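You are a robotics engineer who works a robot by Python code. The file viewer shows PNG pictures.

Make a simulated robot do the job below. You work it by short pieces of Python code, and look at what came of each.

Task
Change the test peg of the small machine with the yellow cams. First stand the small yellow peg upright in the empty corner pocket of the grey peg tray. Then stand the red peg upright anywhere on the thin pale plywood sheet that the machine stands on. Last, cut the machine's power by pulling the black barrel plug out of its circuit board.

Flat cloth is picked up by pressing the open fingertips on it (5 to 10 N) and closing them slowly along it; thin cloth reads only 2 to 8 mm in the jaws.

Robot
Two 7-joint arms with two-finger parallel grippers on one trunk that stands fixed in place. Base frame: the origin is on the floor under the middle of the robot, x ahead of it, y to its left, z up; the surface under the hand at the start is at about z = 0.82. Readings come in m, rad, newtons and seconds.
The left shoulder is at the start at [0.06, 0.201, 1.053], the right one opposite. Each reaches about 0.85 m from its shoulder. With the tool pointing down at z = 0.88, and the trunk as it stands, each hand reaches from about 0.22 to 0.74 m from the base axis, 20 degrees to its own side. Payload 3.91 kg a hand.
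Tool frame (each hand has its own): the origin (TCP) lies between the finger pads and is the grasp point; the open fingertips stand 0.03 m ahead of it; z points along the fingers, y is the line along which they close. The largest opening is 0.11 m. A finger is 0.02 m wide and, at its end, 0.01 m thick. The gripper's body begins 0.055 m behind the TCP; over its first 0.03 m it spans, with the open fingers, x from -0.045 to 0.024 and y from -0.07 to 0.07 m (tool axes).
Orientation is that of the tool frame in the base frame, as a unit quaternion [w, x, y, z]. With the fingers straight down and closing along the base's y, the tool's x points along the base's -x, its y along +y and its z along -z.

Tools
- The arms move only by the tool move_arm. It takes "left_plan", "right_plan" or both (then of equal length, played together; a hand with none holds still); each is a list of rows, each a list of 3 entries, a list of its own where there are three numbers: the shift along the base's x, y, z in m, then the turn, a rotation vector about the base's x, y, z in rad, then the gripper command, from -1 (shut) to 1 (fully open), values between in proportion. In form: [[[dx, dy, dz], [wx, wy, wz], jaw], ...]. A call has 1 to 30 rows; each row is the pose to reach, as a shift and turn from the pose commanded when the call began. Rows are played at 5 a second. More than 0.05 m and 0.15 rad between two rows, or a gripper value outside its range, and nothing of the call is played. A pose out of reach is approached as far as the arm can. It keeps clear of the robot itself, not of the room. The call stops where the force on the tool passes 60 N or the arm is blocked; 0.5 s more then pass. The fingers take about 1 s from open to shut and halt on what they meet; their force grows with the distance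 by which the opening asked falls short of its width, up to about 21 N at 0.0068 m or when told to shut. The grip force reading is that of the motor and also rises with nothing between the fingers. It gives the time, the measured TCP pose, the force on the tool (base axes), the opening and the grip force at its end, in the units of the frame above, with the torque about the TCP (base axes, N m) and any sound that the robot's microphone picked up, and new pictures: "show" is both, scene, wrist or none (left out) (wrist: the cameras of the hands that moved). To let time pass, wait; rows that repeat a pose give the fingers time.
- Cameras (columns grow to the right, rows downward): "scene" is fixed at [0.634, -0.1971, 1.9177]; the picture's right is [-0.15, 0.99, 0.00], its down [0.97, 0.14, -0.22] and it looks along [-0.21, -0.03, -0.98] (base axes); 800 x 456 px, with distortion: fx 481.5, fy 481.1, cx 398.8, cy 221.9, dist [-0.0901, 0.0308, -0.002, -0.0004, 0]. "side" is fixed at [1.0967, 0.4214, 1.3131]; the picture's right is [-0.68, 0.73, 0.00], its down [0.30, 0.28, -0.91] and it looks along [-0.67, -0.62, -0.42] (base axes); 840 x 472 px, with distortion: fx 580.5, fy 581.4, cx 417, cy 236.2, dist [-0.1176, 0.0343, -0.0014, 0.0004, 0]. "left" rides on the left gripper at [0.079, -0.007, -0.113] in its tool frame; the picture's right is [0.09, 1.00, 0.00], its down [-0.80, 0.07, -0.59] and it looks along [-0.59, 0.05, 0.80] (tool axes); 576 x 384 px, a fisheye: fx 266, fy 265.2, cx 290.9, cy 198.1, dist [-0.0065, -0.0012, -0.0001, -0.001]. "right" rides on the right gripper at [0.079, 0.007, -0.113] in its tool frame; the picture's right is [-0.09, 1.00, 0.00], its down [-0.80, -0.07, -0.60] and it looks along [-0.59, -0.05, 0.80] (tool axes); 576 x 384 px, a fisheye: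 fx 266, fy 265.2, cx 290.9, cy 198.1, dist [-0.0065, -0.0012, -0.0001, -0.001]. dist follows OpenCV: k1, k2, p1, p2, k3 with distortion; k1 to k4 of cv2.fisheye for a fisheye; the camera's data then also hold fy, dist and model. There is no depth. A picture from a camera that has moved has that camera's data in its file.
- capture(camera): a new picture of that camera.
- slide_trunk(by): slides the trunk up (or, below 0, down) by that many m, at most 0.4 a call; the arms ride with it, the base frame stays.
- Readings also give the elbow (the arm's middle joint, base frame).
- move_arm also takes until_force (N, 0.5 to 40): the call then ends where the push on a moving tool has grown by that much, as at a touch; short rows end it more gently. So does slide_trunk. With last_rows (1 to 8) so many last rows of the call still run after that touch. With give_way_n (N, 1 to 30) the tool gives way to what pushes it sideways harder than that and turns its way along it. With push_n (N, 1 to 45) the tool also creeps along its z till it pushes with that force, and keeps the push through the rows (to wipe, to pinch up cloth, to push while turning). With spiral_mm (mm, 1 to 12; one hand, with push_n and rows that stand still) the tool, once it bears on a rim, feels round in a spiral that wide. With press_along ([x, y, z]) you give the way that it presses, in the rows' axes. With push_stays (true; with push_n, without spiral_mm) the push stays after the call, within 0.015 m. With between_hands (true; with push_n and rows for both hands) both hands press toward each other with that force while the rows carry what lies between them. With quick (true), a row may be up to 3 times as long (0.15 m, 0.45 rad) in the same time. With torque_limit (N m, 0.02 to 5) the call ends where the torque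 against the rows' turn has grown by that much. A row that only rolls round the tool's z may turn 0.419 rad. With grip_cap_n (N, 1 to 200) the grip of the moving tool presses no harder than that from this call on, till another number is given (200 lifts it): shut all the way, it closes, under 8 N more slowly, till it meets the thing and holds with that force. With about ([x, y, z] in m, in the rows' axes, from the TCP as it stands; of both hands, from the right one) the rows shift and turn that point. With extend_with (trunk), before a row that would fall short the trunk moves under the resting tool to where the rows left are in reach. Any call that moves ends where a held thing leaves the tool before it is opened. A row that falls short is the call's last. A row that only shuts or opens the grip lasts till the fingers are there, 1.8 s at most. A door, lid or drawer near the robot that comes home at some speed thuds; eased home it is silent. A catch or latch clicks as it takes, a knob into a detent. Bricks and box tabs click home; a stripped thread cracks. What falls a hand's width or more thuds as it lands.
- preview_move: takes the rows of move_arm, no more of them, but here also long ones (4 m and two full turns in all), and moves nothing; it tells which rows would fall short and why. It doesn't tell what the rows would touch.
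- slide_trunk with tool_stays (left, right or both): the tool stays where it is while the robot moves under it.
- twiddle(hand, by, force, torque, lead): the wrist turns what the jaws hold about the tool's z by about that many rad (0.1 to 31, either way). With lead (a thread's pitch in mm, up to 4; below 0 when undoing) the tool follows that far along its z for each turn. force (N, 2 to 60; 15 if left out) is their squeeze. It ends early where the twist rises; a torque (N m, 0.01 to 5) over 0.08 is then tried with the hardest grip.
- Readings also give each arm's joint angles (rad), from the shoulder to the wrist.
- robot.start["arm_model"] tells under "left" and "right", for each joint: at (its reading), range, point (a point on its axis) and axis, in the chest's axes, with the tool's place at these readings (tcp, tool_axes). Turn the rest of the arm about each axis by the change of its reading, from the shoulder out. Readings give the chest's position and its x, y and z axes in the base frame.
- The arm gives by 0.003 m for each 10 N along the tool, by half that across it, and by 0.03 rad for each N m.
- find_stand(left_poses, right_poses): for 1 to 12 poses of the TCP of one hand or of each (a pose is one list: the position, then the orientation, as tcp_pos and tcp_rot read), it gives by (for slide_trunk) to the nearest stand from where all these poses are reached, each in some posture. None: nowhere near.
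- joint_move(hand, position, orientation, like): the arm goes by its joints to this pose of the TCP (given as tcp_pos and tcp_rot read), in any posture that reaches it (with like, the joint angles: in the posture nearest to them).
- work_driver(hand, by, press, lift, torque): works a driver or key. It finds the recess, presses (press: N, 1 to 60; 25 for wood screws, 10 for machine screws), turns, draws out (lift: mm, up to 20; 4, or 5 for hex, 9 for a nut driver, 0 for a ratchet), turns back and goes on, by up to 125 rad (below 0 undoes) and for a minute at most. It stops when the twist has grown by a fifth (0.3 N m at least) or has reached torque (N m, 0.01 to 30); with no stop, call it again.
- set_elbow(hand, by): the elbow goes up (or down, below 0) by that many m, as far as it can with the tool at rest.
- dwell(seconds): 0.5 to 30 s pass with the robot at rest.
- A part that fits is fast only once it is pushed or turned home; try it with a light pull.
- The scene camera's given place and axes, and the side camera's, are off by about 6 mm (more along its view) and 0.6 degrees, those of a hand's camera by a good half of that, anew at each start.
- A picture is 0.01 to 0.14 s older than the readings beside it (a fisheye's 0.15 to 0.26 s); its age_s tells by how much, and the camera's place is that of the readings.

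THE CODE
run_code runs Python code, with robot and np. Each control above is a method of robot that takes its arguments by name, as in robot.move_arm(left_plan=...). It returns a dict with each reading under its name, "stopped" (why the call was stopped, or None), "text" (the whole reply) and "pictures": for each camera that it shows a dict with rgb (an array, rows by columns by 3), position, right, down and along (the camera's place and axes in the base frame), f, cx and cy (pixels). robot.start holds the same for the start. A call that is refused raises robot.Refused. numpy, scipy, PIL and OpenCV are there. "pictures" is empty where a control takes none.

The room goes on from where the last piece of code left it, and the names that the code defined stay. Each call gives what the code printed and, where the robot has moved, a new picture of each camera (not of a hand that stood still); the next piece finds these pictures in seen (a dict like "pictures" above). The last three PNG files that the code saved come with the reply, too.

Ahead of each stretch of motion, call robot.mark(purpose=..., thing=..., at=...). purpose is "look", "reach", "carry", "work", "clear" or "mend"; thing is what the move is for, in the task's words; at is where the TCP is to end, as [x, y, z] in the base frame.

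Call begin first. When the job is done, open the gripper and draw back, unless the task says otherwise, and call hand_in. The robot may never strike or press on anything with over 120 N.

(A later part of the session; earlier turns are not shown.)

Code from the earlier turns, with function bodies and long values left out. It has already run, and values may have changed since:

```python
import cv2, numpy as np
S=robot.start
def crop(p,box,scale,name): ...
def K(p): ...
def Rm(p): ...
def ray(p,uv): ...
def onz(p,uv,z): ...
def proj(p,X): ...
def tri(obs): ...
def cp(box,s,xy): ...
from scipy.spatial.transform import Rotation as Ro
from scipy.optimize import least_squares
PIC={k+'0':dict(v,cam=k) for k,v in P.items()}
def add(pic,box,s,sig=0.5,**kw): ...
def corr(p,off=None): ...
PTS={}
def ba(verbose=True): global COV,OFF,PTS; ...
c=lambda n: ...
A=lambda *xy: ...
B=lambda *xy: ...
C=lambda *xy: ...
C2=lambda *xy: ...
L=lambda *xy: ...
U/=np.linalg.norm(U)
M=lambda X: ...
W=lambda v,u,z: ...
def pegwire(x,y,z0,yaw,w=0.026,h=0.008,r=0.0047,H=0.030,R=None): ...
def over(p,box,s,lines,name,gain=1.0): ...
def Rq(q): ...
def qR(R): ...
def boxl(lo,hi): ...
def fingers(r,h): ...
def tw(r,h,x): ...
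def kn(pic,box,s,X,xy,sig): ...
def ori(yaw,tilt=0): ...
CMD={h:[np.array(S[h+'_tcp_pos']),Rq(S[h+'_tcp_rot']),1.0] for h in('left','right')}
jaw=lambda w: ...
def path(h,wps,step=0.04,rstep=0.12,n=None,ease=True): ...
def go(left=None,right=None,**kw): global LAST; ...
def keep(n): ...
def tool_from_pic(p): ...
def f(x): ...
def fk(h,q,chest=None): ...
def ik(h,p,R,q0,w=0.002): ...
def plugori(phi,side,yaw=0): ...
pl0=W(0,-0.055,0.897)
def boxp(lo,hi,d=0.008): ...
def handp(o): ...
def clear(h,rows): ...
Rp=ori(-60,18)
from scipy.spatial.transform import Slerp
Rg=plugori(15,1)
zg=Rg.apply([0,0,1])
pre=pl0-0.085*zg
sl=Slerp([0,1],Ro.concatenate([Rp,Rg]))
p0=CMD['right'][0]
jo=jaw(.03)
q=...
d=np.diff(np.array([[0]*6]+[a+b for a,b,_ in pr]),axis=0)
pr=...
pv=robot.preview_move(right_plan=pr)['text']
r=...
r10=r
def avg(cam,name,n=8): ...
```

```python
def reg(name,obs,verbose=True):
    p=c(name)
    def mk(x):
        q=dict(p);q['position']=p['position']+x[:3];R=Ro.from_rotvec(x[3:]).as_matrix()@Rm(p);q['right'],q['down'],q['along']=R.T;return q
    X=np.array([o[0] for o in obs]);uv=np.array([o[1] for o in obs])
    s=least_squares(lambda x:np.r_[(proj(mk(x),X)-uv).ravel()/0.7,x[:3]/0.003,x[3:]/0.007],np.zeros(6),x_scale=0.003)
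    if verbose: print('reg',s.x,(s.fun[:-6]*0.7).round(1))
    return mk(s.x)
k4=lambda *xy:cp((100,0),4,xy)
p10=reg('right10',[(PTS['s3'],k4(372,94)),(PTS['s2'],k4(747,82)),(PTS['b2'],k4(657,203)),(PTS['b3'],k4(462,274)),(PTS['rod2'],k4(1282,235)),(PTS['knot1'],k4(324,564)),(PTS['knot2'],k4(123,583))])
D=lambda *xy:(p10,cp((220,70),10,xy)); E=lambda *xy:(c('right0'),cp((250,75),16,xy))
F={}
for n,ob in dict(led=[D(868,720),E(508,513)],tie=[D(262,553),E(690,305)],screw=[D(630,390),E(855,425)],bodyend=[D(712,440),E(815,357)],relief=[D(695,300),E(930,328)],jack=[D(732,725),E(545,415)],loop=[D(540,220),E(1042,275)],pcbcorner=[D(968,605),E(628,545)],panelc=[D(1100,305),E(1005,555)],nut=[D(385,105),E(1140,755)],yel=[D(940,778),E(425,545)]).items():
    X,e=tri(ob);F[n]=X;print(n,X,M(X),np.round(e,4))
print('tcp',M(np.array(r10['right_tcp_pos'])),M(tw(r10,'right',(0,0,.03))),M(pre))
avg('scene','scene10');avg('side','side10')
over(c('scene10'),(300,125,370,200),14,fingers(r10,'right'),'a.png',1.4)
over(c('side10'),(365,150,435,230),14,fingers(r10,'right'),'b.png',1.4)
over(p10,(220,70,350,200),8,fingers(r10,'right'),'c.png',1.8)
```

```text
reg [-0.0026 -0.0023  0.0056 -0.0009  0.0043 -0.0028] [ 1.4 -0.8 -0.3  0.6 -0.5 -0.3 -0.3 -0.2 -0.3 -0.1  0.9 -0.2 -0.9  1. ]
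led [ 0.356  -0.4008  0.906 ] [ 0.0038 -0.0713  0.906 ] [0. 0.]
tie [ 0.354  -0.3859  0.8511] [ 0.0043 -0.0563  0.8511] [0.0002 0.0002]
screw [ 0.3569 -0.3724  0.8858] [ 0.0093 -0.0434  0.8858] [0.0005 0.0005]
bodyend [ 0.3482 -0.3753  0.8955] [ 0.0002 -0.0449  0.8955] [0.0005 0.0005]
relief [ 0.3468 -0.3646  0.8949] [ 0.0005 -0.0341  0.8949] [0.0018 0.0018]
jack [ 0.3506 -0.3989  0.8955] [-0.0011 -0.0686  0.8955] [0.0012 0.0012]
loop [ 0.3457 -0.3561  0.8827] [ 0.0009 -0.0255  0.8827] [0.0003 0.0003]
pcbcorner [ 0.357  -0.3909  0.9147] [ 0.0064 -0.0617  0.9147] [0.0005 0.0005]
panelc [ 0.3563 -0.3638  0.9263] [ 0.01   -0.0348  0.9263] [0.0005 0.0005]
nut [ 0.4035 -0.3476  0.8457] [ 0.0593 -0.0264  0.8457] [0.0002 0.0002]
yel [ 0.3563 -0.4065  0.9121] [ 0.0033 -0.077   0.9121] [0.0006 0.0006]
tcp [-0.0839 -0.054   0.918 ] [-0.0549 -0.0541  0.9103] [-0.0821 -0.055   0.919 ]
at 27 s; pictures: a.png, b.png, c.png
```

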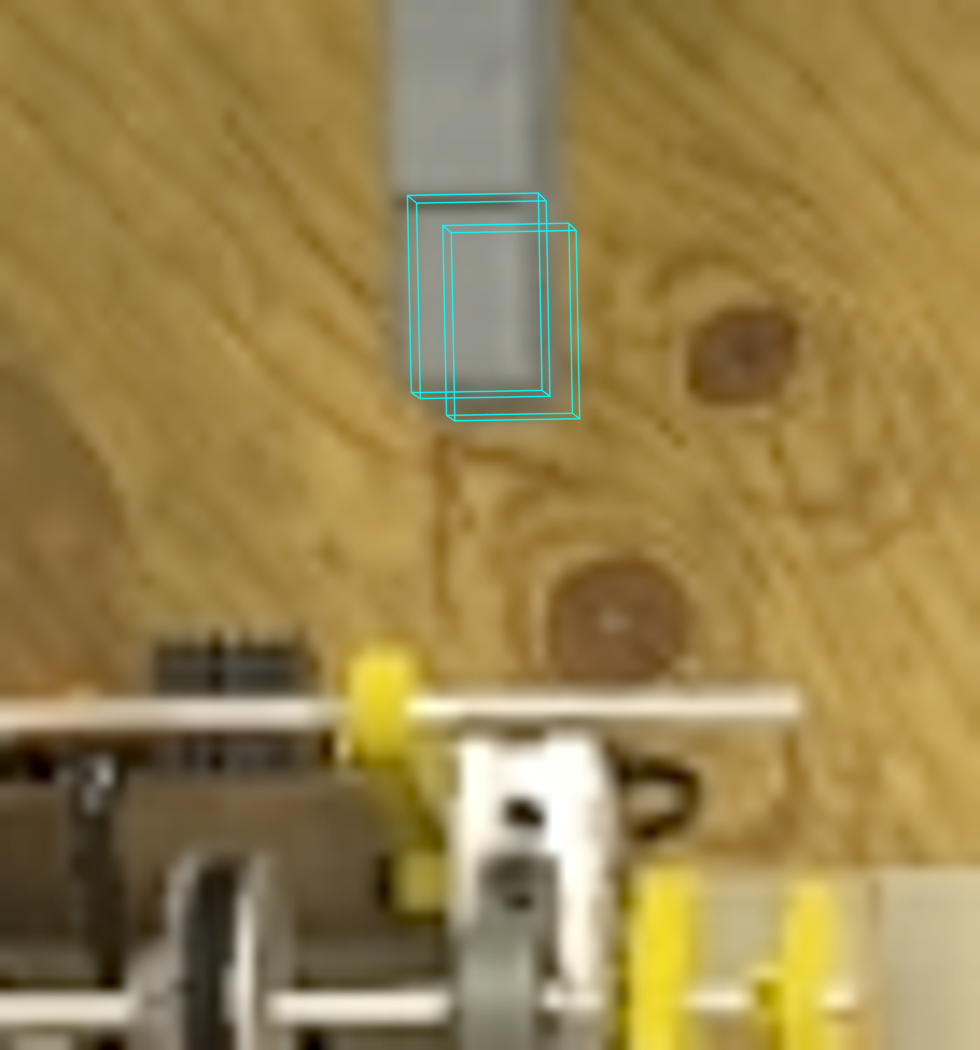

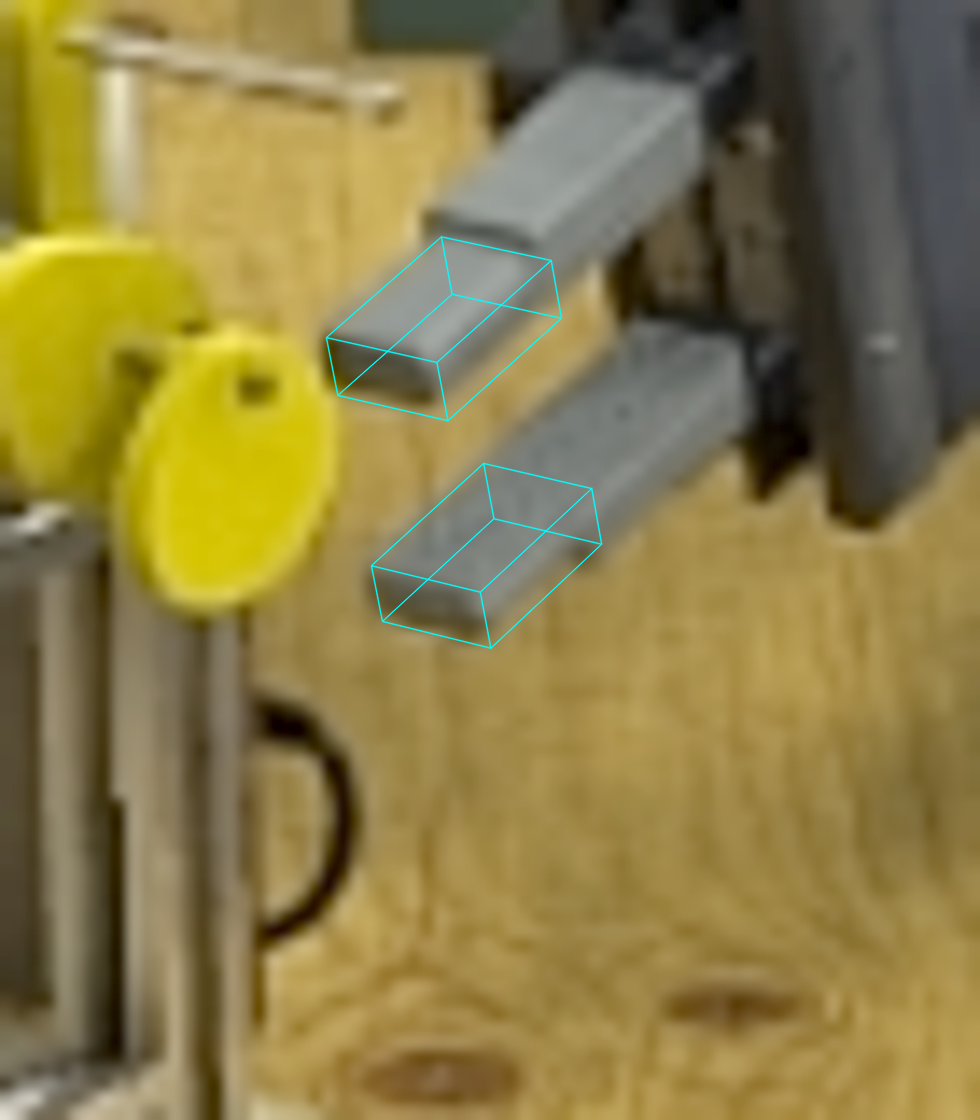

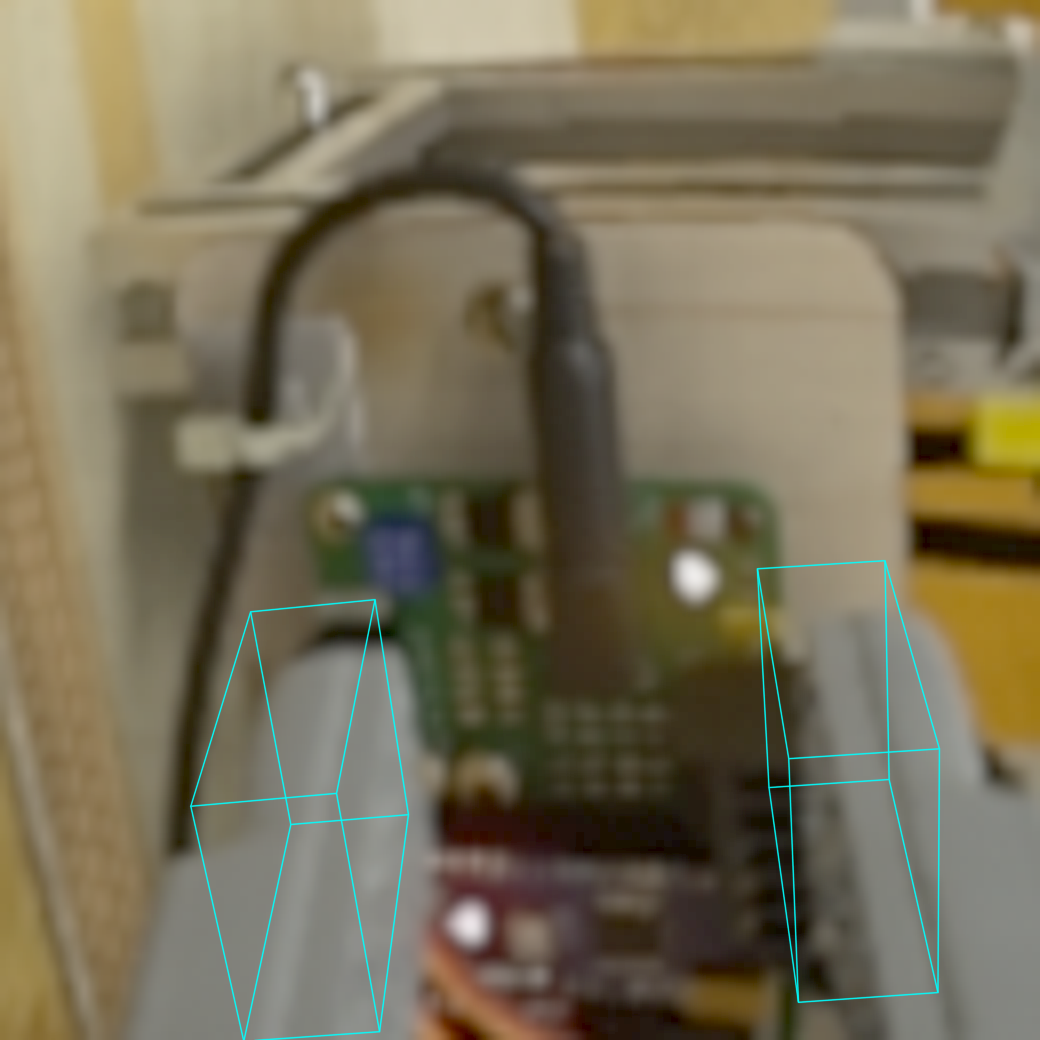

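```python
Rg=plugori(10,1); zg=Rg.apply([0,0,1])
gq=W(0.001,-0.047,0.8935)-0.026*zg
robot.mark(purpose="reach",thing="black barrel plug",at=gq.tolist())
jo=jaw(.022)
pr=path('right',[(gq-0.012*zg,Rg,jo)],n=5)
r=go(right=pr)
```

```text
time: 28.7
left_tcp_pos: [0.3992, 0.2619, 1.1251]
left_tcp_rot: [-0.001, 0.0, 1.0, 0.0]
left_ft_force: [0.1, -0.3, -0.2]
left_ft_torque: [0.0, -0.03, -0.02]
left_opening: 0.1101
left_finger_force: 0.2
left_joint angles: [-0.367, 0.106, -0.278, 1.641, -0.323, 1.44, 0.14]
left_elbow: [0.0929, 0.3029, 1.3732]
right_tcp_pos: [0.311, -0.3848, 0.9005]
right_tcp_rot: [0.416, 0.497, 0.584, 0.489]
right_ft_force: [0.4, 0.6, -0.1]
right_ft_torque: [0.02, 0.01, -0.04]
right_opening: 0.0226
right_finger_force: 0.1
right_joint angles: [-0.726, -1.457, -1.789, 2.36, -0.016, 0.145, -0.449]
right_elbow: [-0.1898, -0.4226, 1.0125]
right joints allow a turn about the tool's z of: [4.712, -2.618]
trunk travel left (down, up): [-0.497, 0.093]
chest position: [0.0003, -0.0009, 1.0521]
chest axes: [[1.0, 0.0, -0.0003], [0.0, 1.0, 0.0005], [0.0003, -0.0005, 1.0]]
stopped: None
at 29 s; pictures: scene, right, side
```

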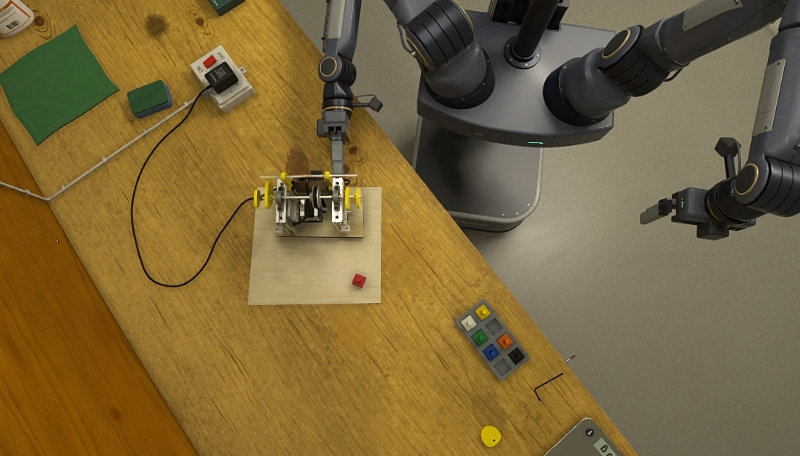

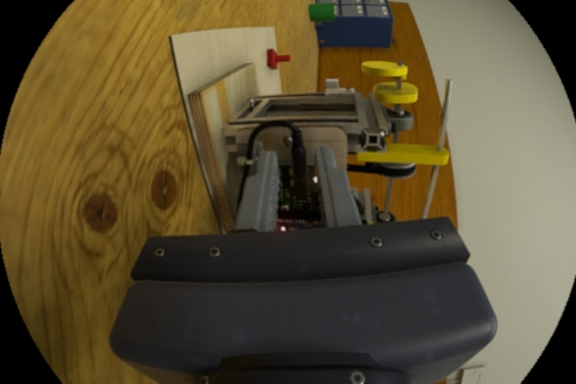

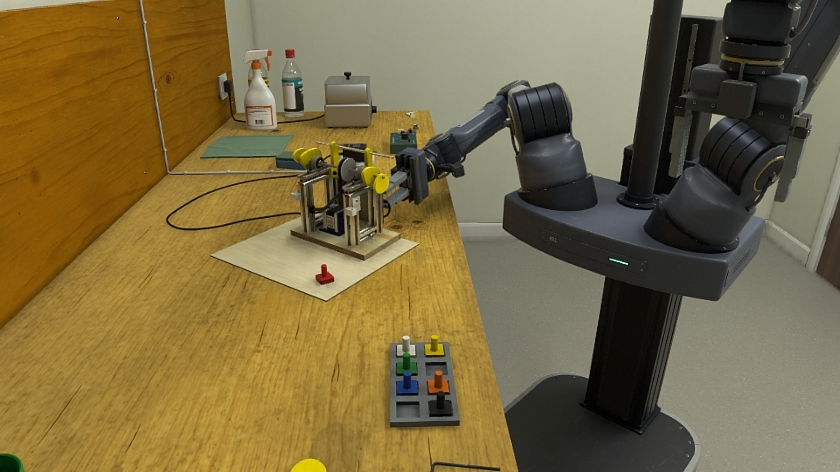

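```python
keep(11); r11=r
avg('right','right11');avg('side','side11')
over(c('right11'),(220,80,370,210),8,[],'a.png',1.8)
over(c('side11'),(365,170,435,240),14,fingers(r11,'right'),'b.png',1.4)
over(c('right11'),(0,0,500,240),3,[[PTS[n]] for n in ['s2','s3','b2','b3','rod2','knot1','knot2']]+[[F[n]] for n in ['led','tie','nut','bodyend']],'c.png',1.3)
print(M(tw(r11,'right',(0,0,.03))))
```

```text
[-0.0085 -0.0483  0.8952]
at 29 s; pictures: a.png, b.png, c.png
```

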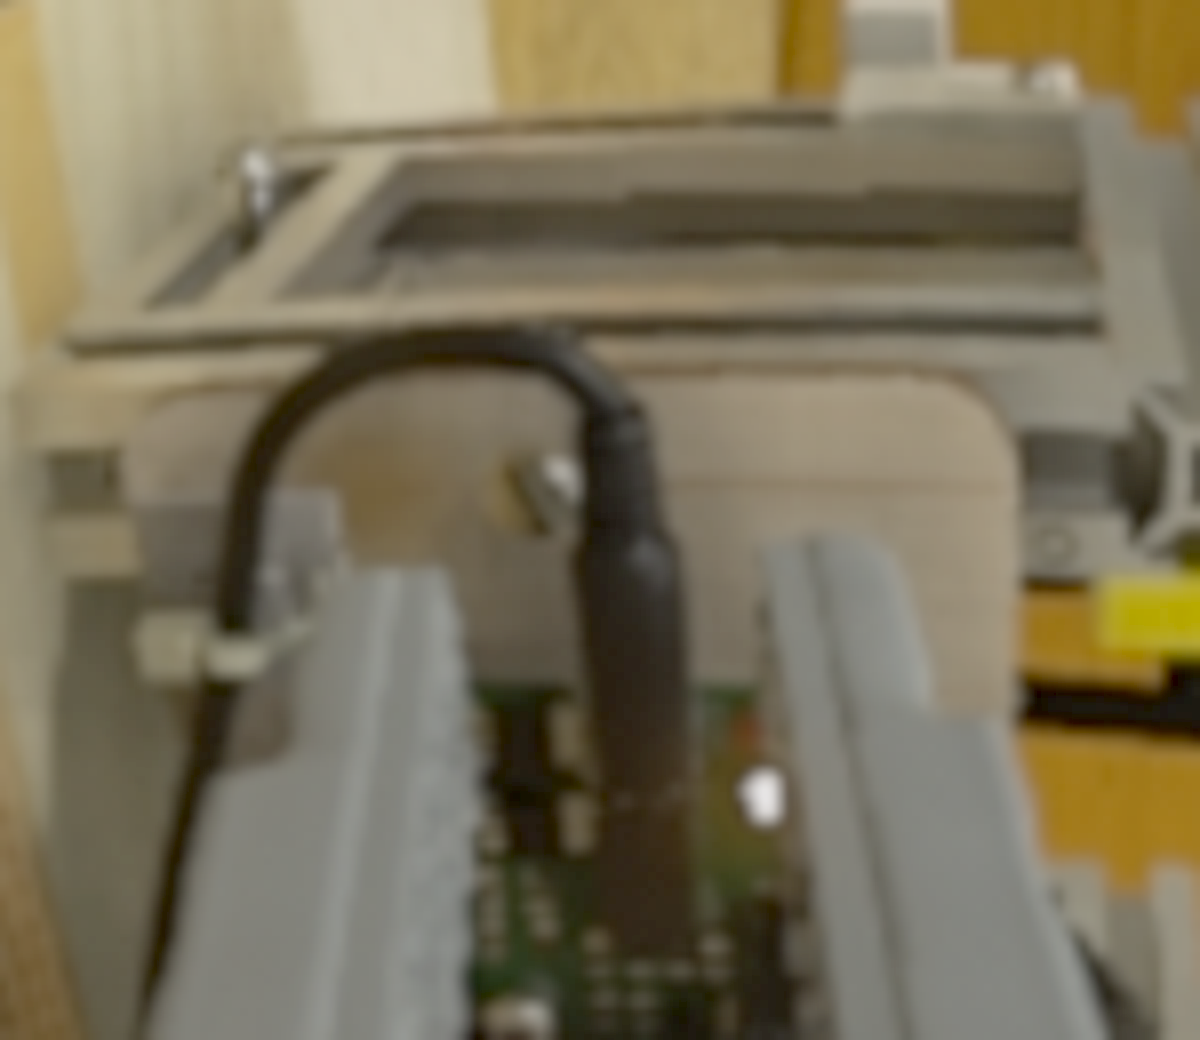

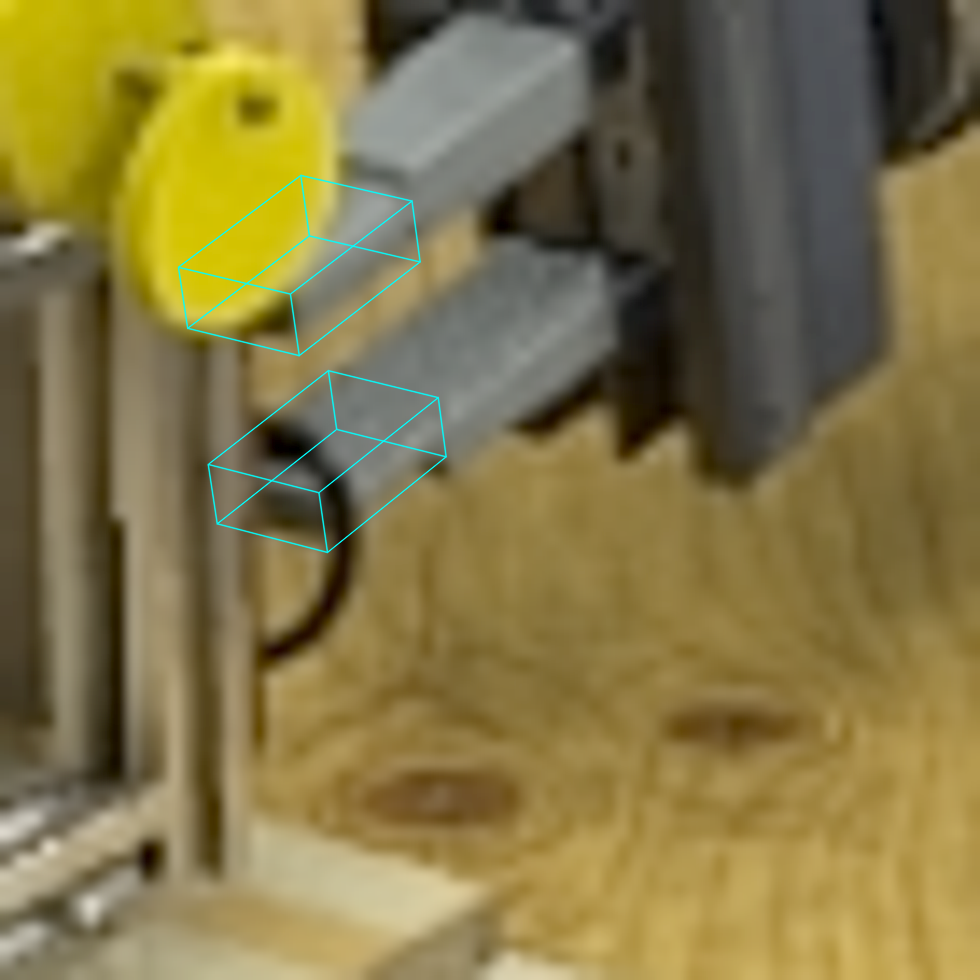

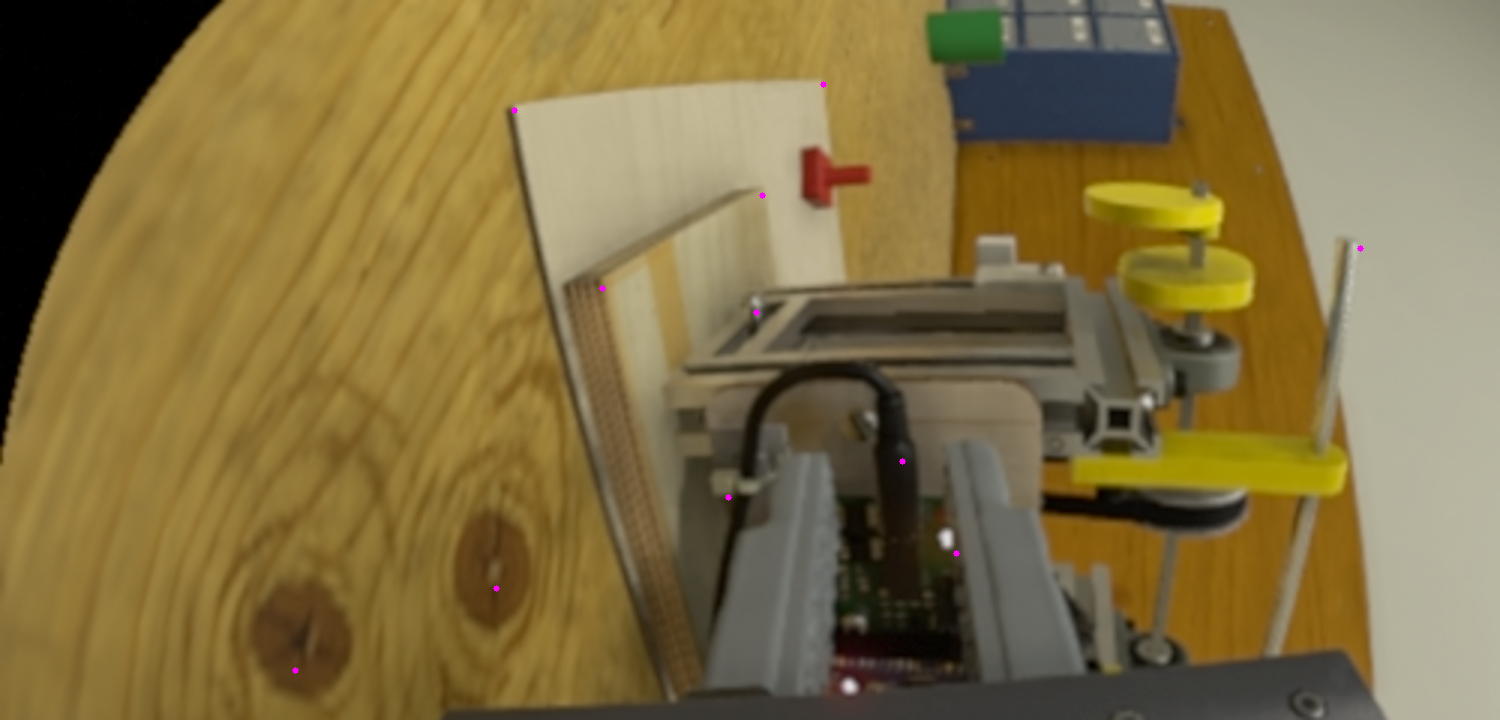

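```python
k3=lambda *xy:cp((0,0),3,xy); k8=lambda *xy:cp((220,80),8,xy)
p11=reg('right11',[(PTS['s3'],k3(512,106)),(PTS['s2'],k3(822,80)),(PTS['b2'],k3(762,190)),(PTS['b3'],k3(600,280)),(PTS['rod2'],k3(1348,240)),(PTS['knot1'],k3(492,568)),(PTS['knot2'],k3(301,636)),(F['led'],k8(762,797)),(F['tie'],k8(170,648))])
cc=c('right0'); Tt=Rm(cc).T@(np.array(S['right_tcp_pos'])-cc['position']); TR=Rm(cc).T@Rq(S['right_tcp_rot']).as_matrix()
def tool_true(p,o): return {'right_tcp_pos':p['position']+Rm(p)@Tt,'right_tcp_rot':qR(Ro.from_matrix(Rm(p)@TR)),'right_opening':o}
tt=tool_true(p11,.0226); print('tip',M(tw(tt,'right',(0,0,.03))),'prev',M(tw(tool_true(p10,.03),'right',(0,0,.03))))
G=lambda *xy:(p11,k8(*xy))
for n,ob in dict(bodyend=[D(712,440),E(815,357),G(626,548)],relief=[D(695,300),G(612,420)],jack=[D(732,720),G(645,797)],led=[D(868,720),E(508,513),G(762,797)],screw=[D(630,390),E(855,425),G(540,490)],panelc=[D(1100,305),G(990,400),E(1005,555)]).items():
    X,e=tri(ob);print(n,M(X),np.round(e,4))
t=np.linspace(0,2*np.pi,25)
def plugw(v,z,us=(-0.045,-0.068),r=.0045): return [np.array([W(v+r*np.cos(a),u,z+r*np.sin(a)) for a in t]) for u in us]
over(p11,(220,80,370,210),8,fingers(tt,'right')+plugw(0,.895),'a.png',1.8)
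over(c('right0'),(250,75,330,125),16,plugw(0,.895),'b.png',2.0)
```

```text
reg [-0.0041 -0.0016  0.004  -0.0033  0.0077 -0.0013] [ 1.4 -0.3  0.5  0.4 -0.3 -0.1  0.2 -0.9 -1.2 -0.4  0.9 -0.  -1.1  1.5
  0.1 -0.  -0.4 -0.2]
tip [-0.0119 -0.0493  0.8976] prev [-0.0576 -0.0575  0.9145]
bodyend [ 0.0002 -0.0447  0.8958] [0.0005 0.0007 0.0004]
relief [-0.005  -0.0306  0.897 ] [0.0001 0.0001]
jack [-0.0001 -0.0695  0.8955] [0.0005 0.0005]
led [ 0.0039 -0.0714  0.906 ] [0.0001 0.     0.    ]
screw [ 0.0091 -0.0433  0.8865] [0.0007 0.0005 0.0006]
panelc [ 0.0101 -0.0348  0.9262] [0.0005 0.0001 0.0005]
at 29 s; pictures: a.png, b.png
```

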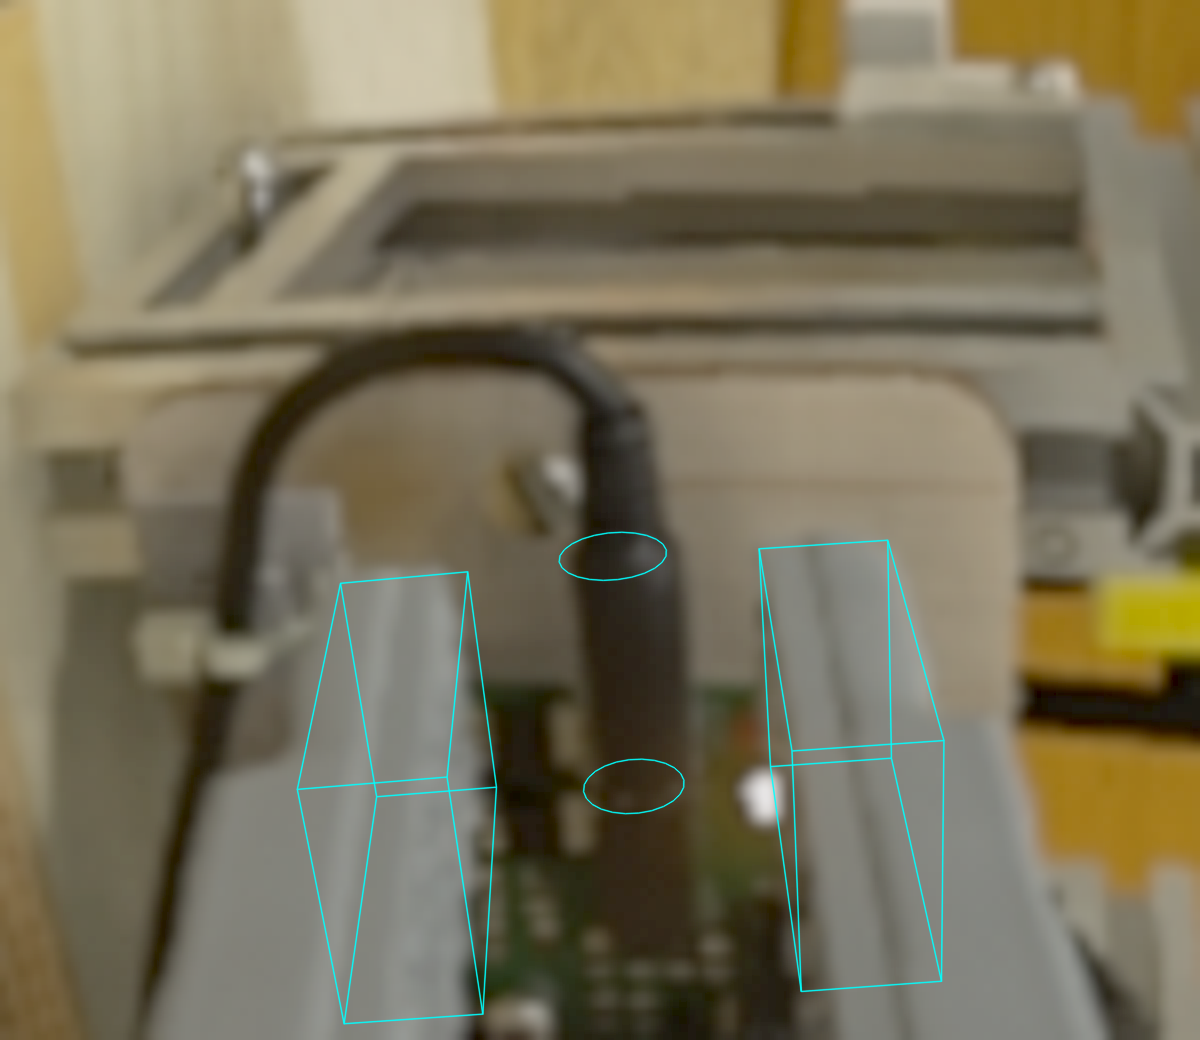

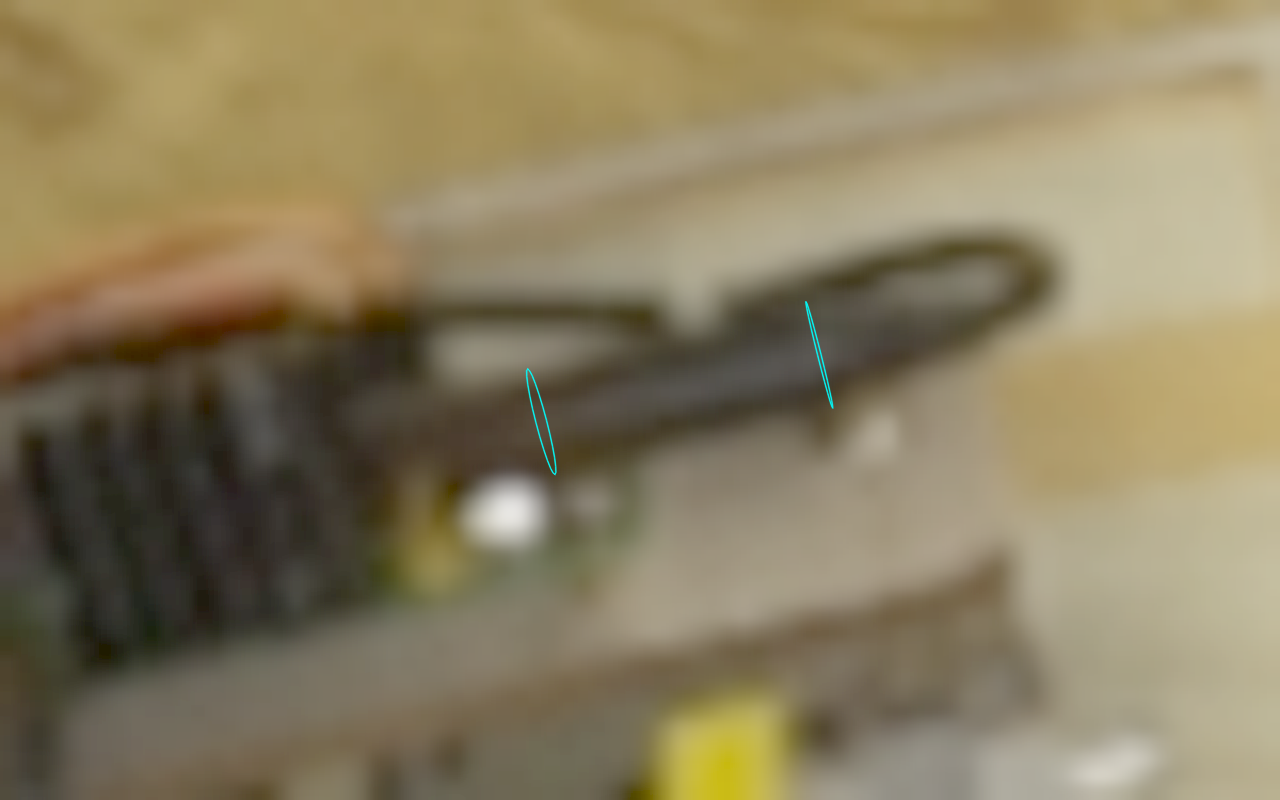

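```python
d=0.0155*zg+[0,0,0.0008]
r=go(right=[[(d*k).tolist(),[0,0,0],jo] for k in(0.3,0.6,0.85,1)],until_force=3)
if r['stopped'] is None:
    r=go(right=[[[0,0,0],[0,0,0],-1]])
```

```text
time: 30.7
left_tcp_pos: [0.3993, 0.2618, 1.1252]
left_tcp_rot: [-0.001, 0.0, 1.0, 0.0]
left_ft_force: [0.5, -0.2, 1.1]
left_ft_torque: [-0.02, -0.01, -0.02]
left_opening: 0.1101
left_finger_force: 0.1
left_joint angles: [-0.367, 0.106, -0.278, 1.642, -0.323, 1.436, 0.14]
left_elbow: [0.0942, 0.3052, 1.374]
right_tcp_pos: [0.3254, -0.3794, 0.899]
right_tcp_rot: [0.415, 0.497, 0.585, 0.489]
right_ft_force: [0.4, 0.1, -0.3]
right_ft_torque: [0.01, -0.04, 0.03]
right_opening: 0.0226
right_finger_force: 0.0
right_joint angles: [-0.787, -1.459, -1.805, 2.358, 0.152, 0.087, -0.614]
right_elbow: [-0.175, -0.4368, 1.0056]
right joints allow a turn about the tool's z of: [4.712, -2.443]
trunk travel left (down, up): [-0.497, 0.093]
chest position: [-0.0006, -0.0001, 1.0536]
chest axes: [[1.0, 0.0, -0.0004], [0.0, 1.0, 0.0005], [0.0004, -0.0005, 1.0]]
stopped: None
time: 31.5
left_tcp_pos: [0.3993, 0.2618, 1.1252]
left_tcp_rot: [-0.001, 0.0, 1.0, 0.0]
left_ft_force: [-0.1, -0.3, -0.5]
left_mean force: [0.13, 0.1, -0.07]
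left_ft_torque: [0.03, -0.01, 0.04]
left_opening: 0.1101
left_finger_force: 0.1
left_joint angles: [-0.367, 0.106, -0.278, 1.642, -0.323, 1.436, 0.14]
left_elbow: [0.0942, 0.3052, 1.374]
right_tcp_pos: [0.325, -0.3791, 0.8985]
right_tcp_rot: [0.415, 0.498, 0.584, 0.489]
right_ft_force: [-0.7, 0.4, 0.1]
right_mean force: [0.17, -0.12, 0.65]
right_ft_torque: [0.02, -0.01, -0.01]
right_opening: 0.0091
right_finger_force: 21.1
right_joint angles: [-0.787, -1.461, -1.806, 2.358, 0.152, 0.089, -0.616]
right_elbow: [-0.1769, -0.4362, 1.0032]
right joints allow a turn about the tool's z of: [4.712, -2.443]
trunk travel left (down, up): [-0.497, 0.093]
chest position: [-0.0006, -0.0001, 1.0536]
chest axes: [[1.0, 0.0, -0.0004], [0.0, 1.0, 0.0005], [0.0004, -0.0005, 1.0]]
heard: pop
stopped: None
at 32 s; pictures: scene, right, side
```

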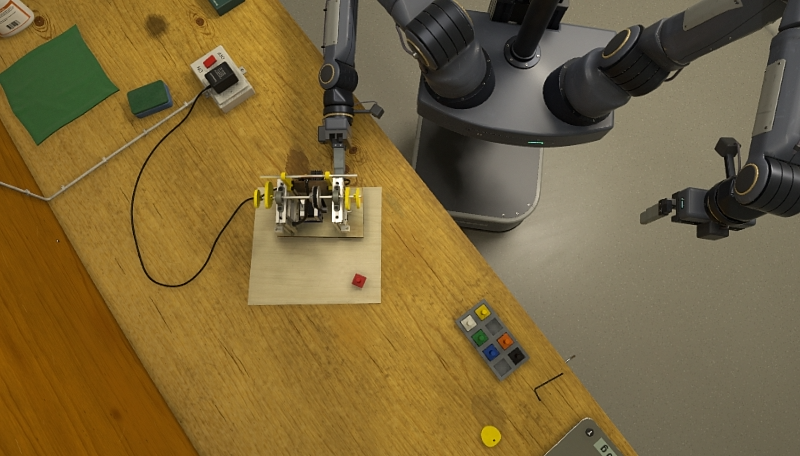

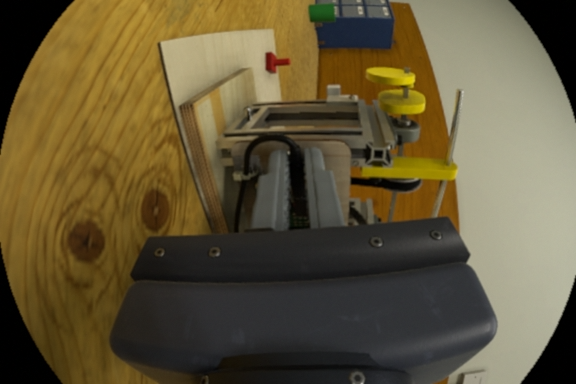

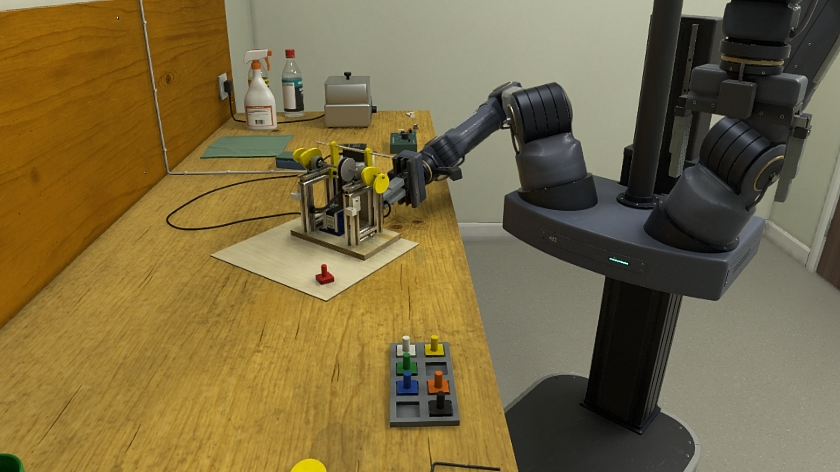

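```python
keep(12); r12=r
avg('right','right12');avg('side','side12');avg('scene','scene12')
over(c('right12'),(220,100,370,230),8,[],'a.png',1.8)
over(c('side12'),(365,170,435,240),14,fingers(r12,'right'),'b.png',1.4)
print(M(tw(r12,'right',(0,0,.03))))
```

```text
[ 0.0063 -0.0449  0.8932]
at 32 s; pictures: a.png, b.png
```

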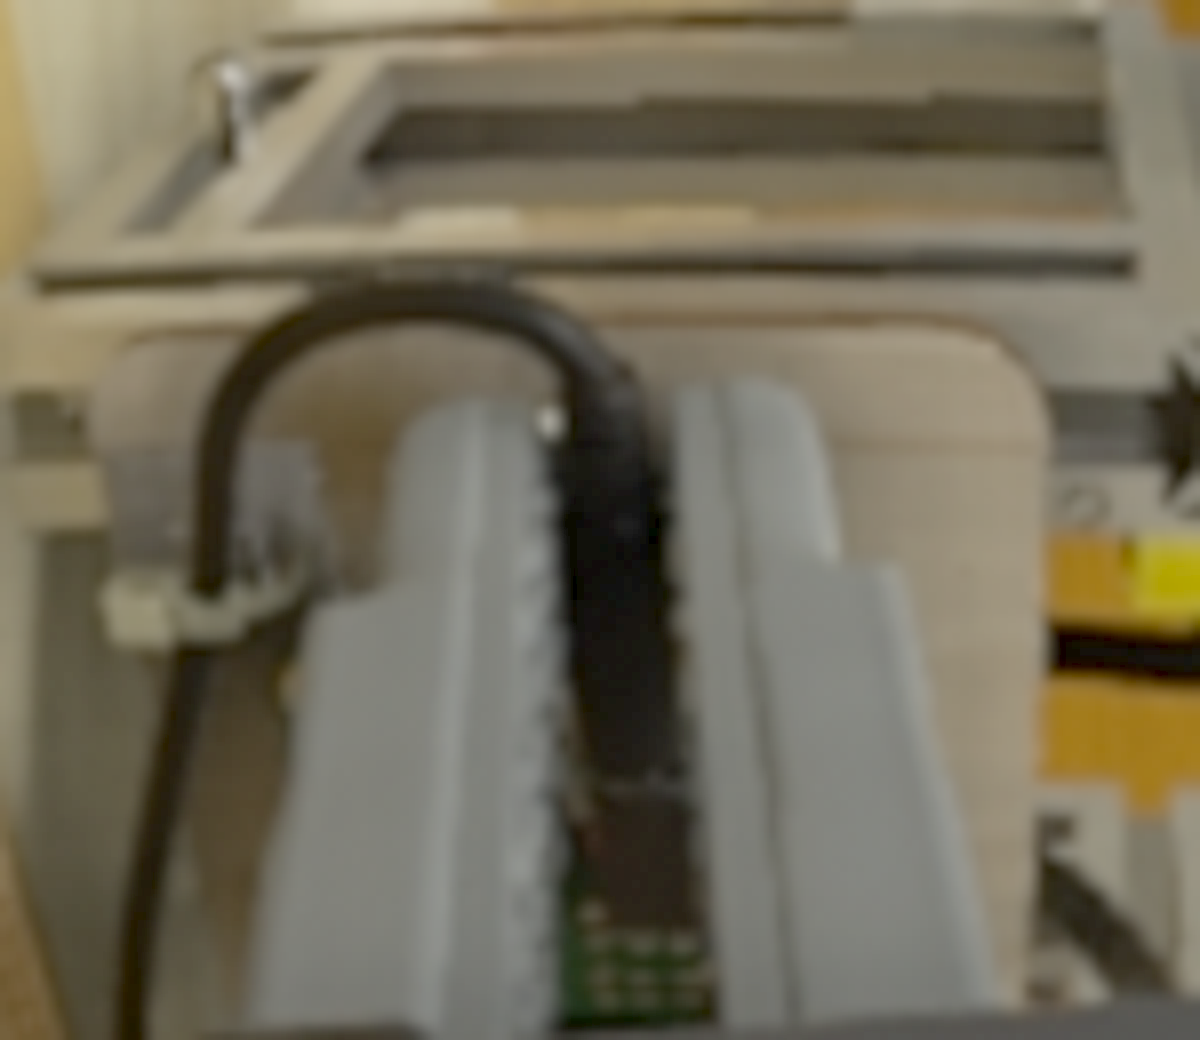

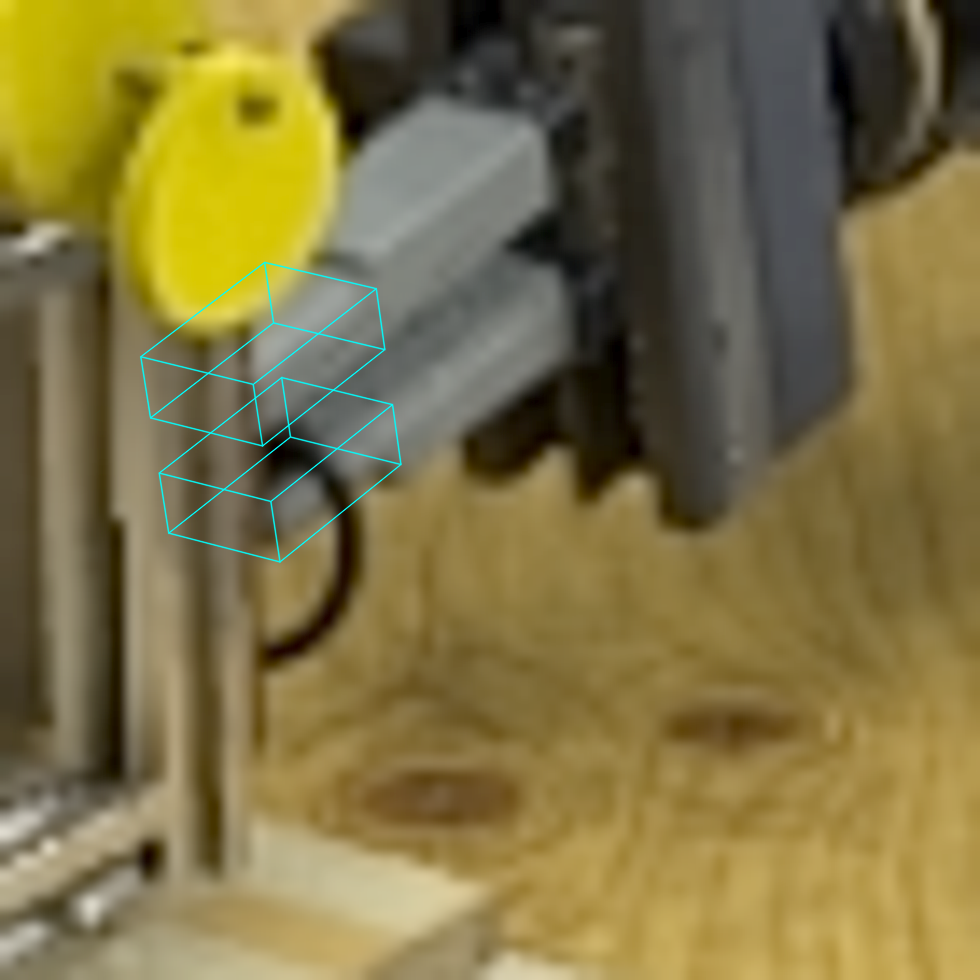

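```python
robot.mark(purpose="work",thing="black barrel plug",at=(CMD['right'][0]+0.018*U).tolist())
r=go(right=[[(U*k).tolist(),[0,0,0],-1] for k in(0.002,0.005,0.008,0.012,0.016,0.018)],until_force=15)
avg('right','right13')
over(c('right13'),(200,100,370,240),7,[],'a.png',1.8)
```

```text
time: 33.2
left_tcp_pos: [0.4, 0.2601, 1.1263]
left_tcp_rot: [-0.001, 0.0, 1.0, 0.0]
left_ft_force: [0.9, 0.3, -0.1]
left_ft_torque: [-0.03, -0.04, 0.01]
left_opening: 0.1101
left_finger_force: 0.0
left_joint angles: [-0.367, 0.106, -0.278, 1.641, -0.323, 1.44, 0.14]
left_elbow: [0.0961, 0.3033, 1.3714]
right_tcp_pos: [0.3234, -0.3642, 0.8985]
right_tcp_rot: [0.416, 0.5, 0.585, 0.485]
right_ft_force: [1.0, -3.9, 1.4]
right_ft_torque: [-0.18, 0.03, -0.13]
right_opening: 0.0091
right_finger_force: 20.8
right_joint angles: [-0.784, -1.463, -1.834, 2.409, 0.705, 0.042, -1.197]
right_elbow: [-0.1776, -0.4373, 1.0051]
right joints allow a turn about the tool's z of: [4.887, -1.92]
trunk travel left (down, up): [-0.497, 0.093]
chest position: [0.001, 0.0, 1.0517]
chest axes: [[1.0, -0.0001, -0.0007], [0.0001, 1.0, 0.001], [0.0007, -0.001, 1.0]]
stopped: None
at 33 s; pictures: scene, right, side, a.png
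```

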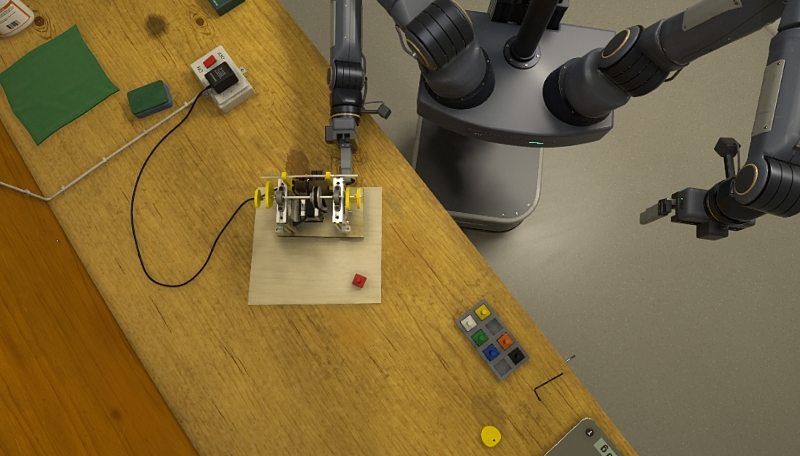

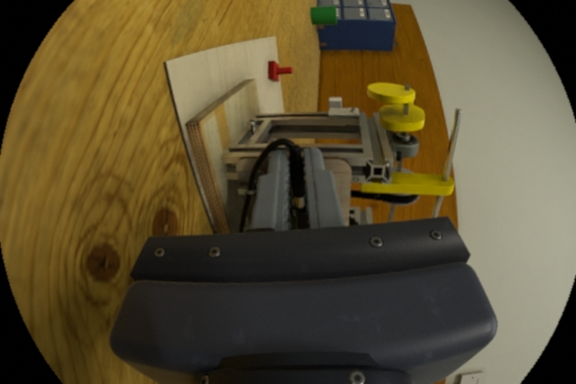

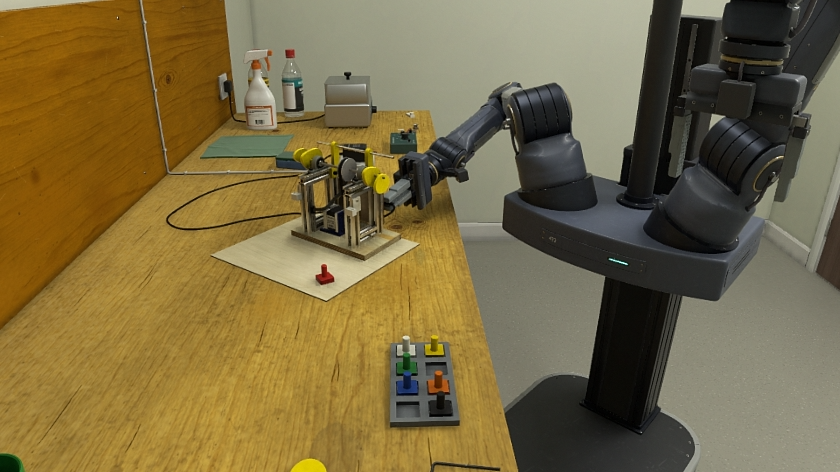

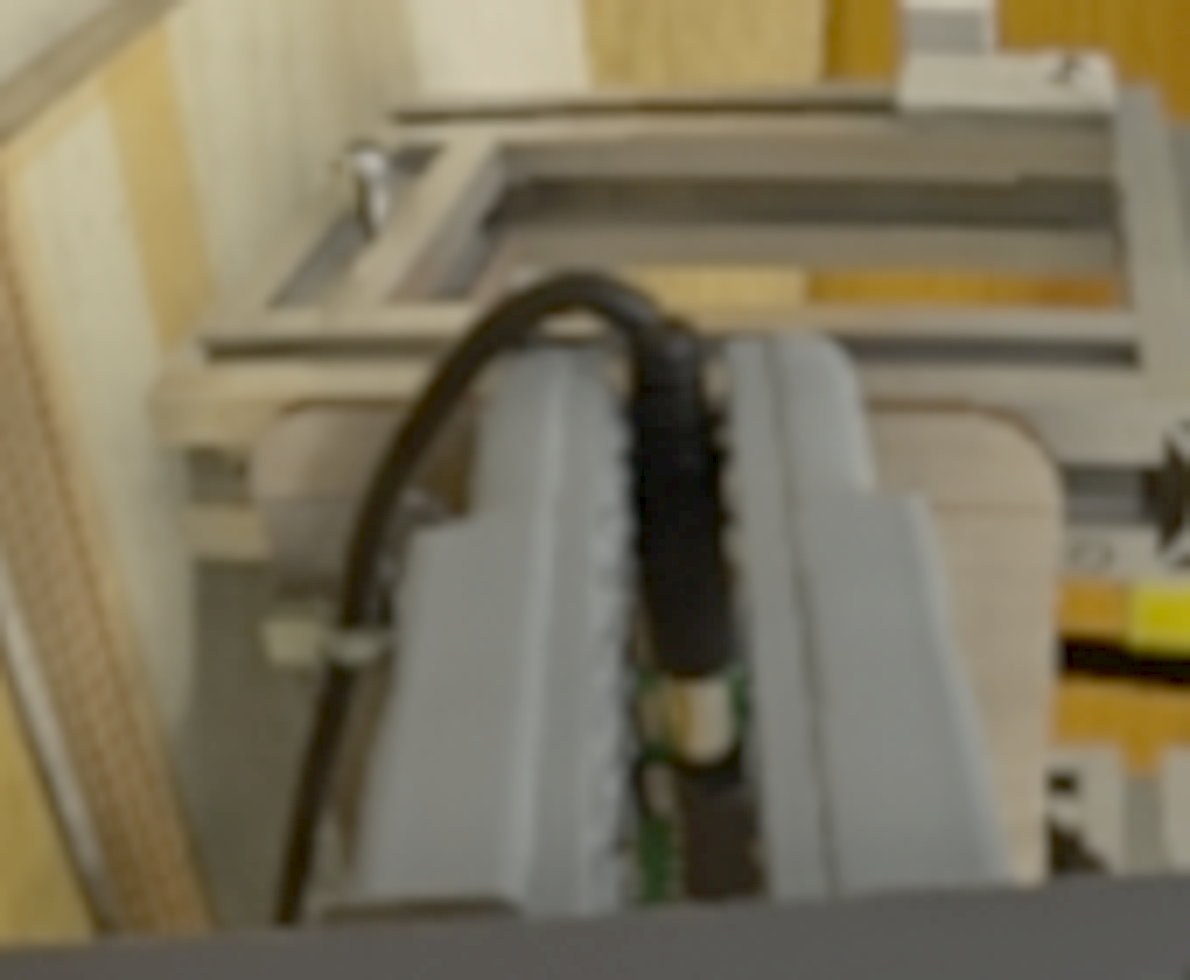

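```python
r13=r
avg('right','right13',16);avg('scene','scene13');avg('side','side13')
over(c('right13'),(275,180,325,235),18,[],'a.png',2.4)
over(c('right12'),(275,180,325,235),18,[],'b.png',2.4)
def shift(a,b,box):
    g=lambda n:cv2.cvtColor(PIC[n]['rgb'],cv2.COLOR_RGB2GRAY)[box[1]:box[3],box[0]:box[2]].astype(np.float32)
    w=np.eye(2,3,dtype=np.float32);cc_,w=cv2.findTransformECC(g(a),g(b),w,cv2.MOTION_TRANSLATION,(3,100,1e-6),None,1);return w[:,2],cc_
print(shift('scene10','scene13',(250,178,292,212)),shift('scene10','scene13',(328,186,368,215)),shift('scene10','scene13',(328,215,368,242)),shift('scene10','scene13',(345,270,390,310)))
print(M(tw(r13,'right',(0,0,.03))))
p13=reg('right13',[(PTS['s3'],(165,62.5)),(PTS['s2'],(274.5,36.5)),(PTS['knot2'],(102.5,263)),(PTS['knot1'],(166,227))])
print(M(tw(tool_true(p13,.009),'right',(0,0,.03))))
```

```text
(array([ 0.5089, -0.0222], dtype=float32), 0.9459432373203623) (array([0.5622, 0.1456], dtype=float32), 0.9470564756952506) (array([0.3539, 0.1883], dtype=float32), 0.8921320386601449) (array([0.1662, 0.1433], dtype=float32), 0.9831947532965595)
[ 0.007  -0.0302  0.893 ]
reg [-0.003  -0.0031  0.0033  0.0025  0.004  -0.0024] [ 0.8  0.2 -0.4 -0.2 -0.3  0.5 -0.3 -0.4]
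[ 0.0035 -0.0323  0.8947]
at 33 s; pictures: a.png, b.png
```

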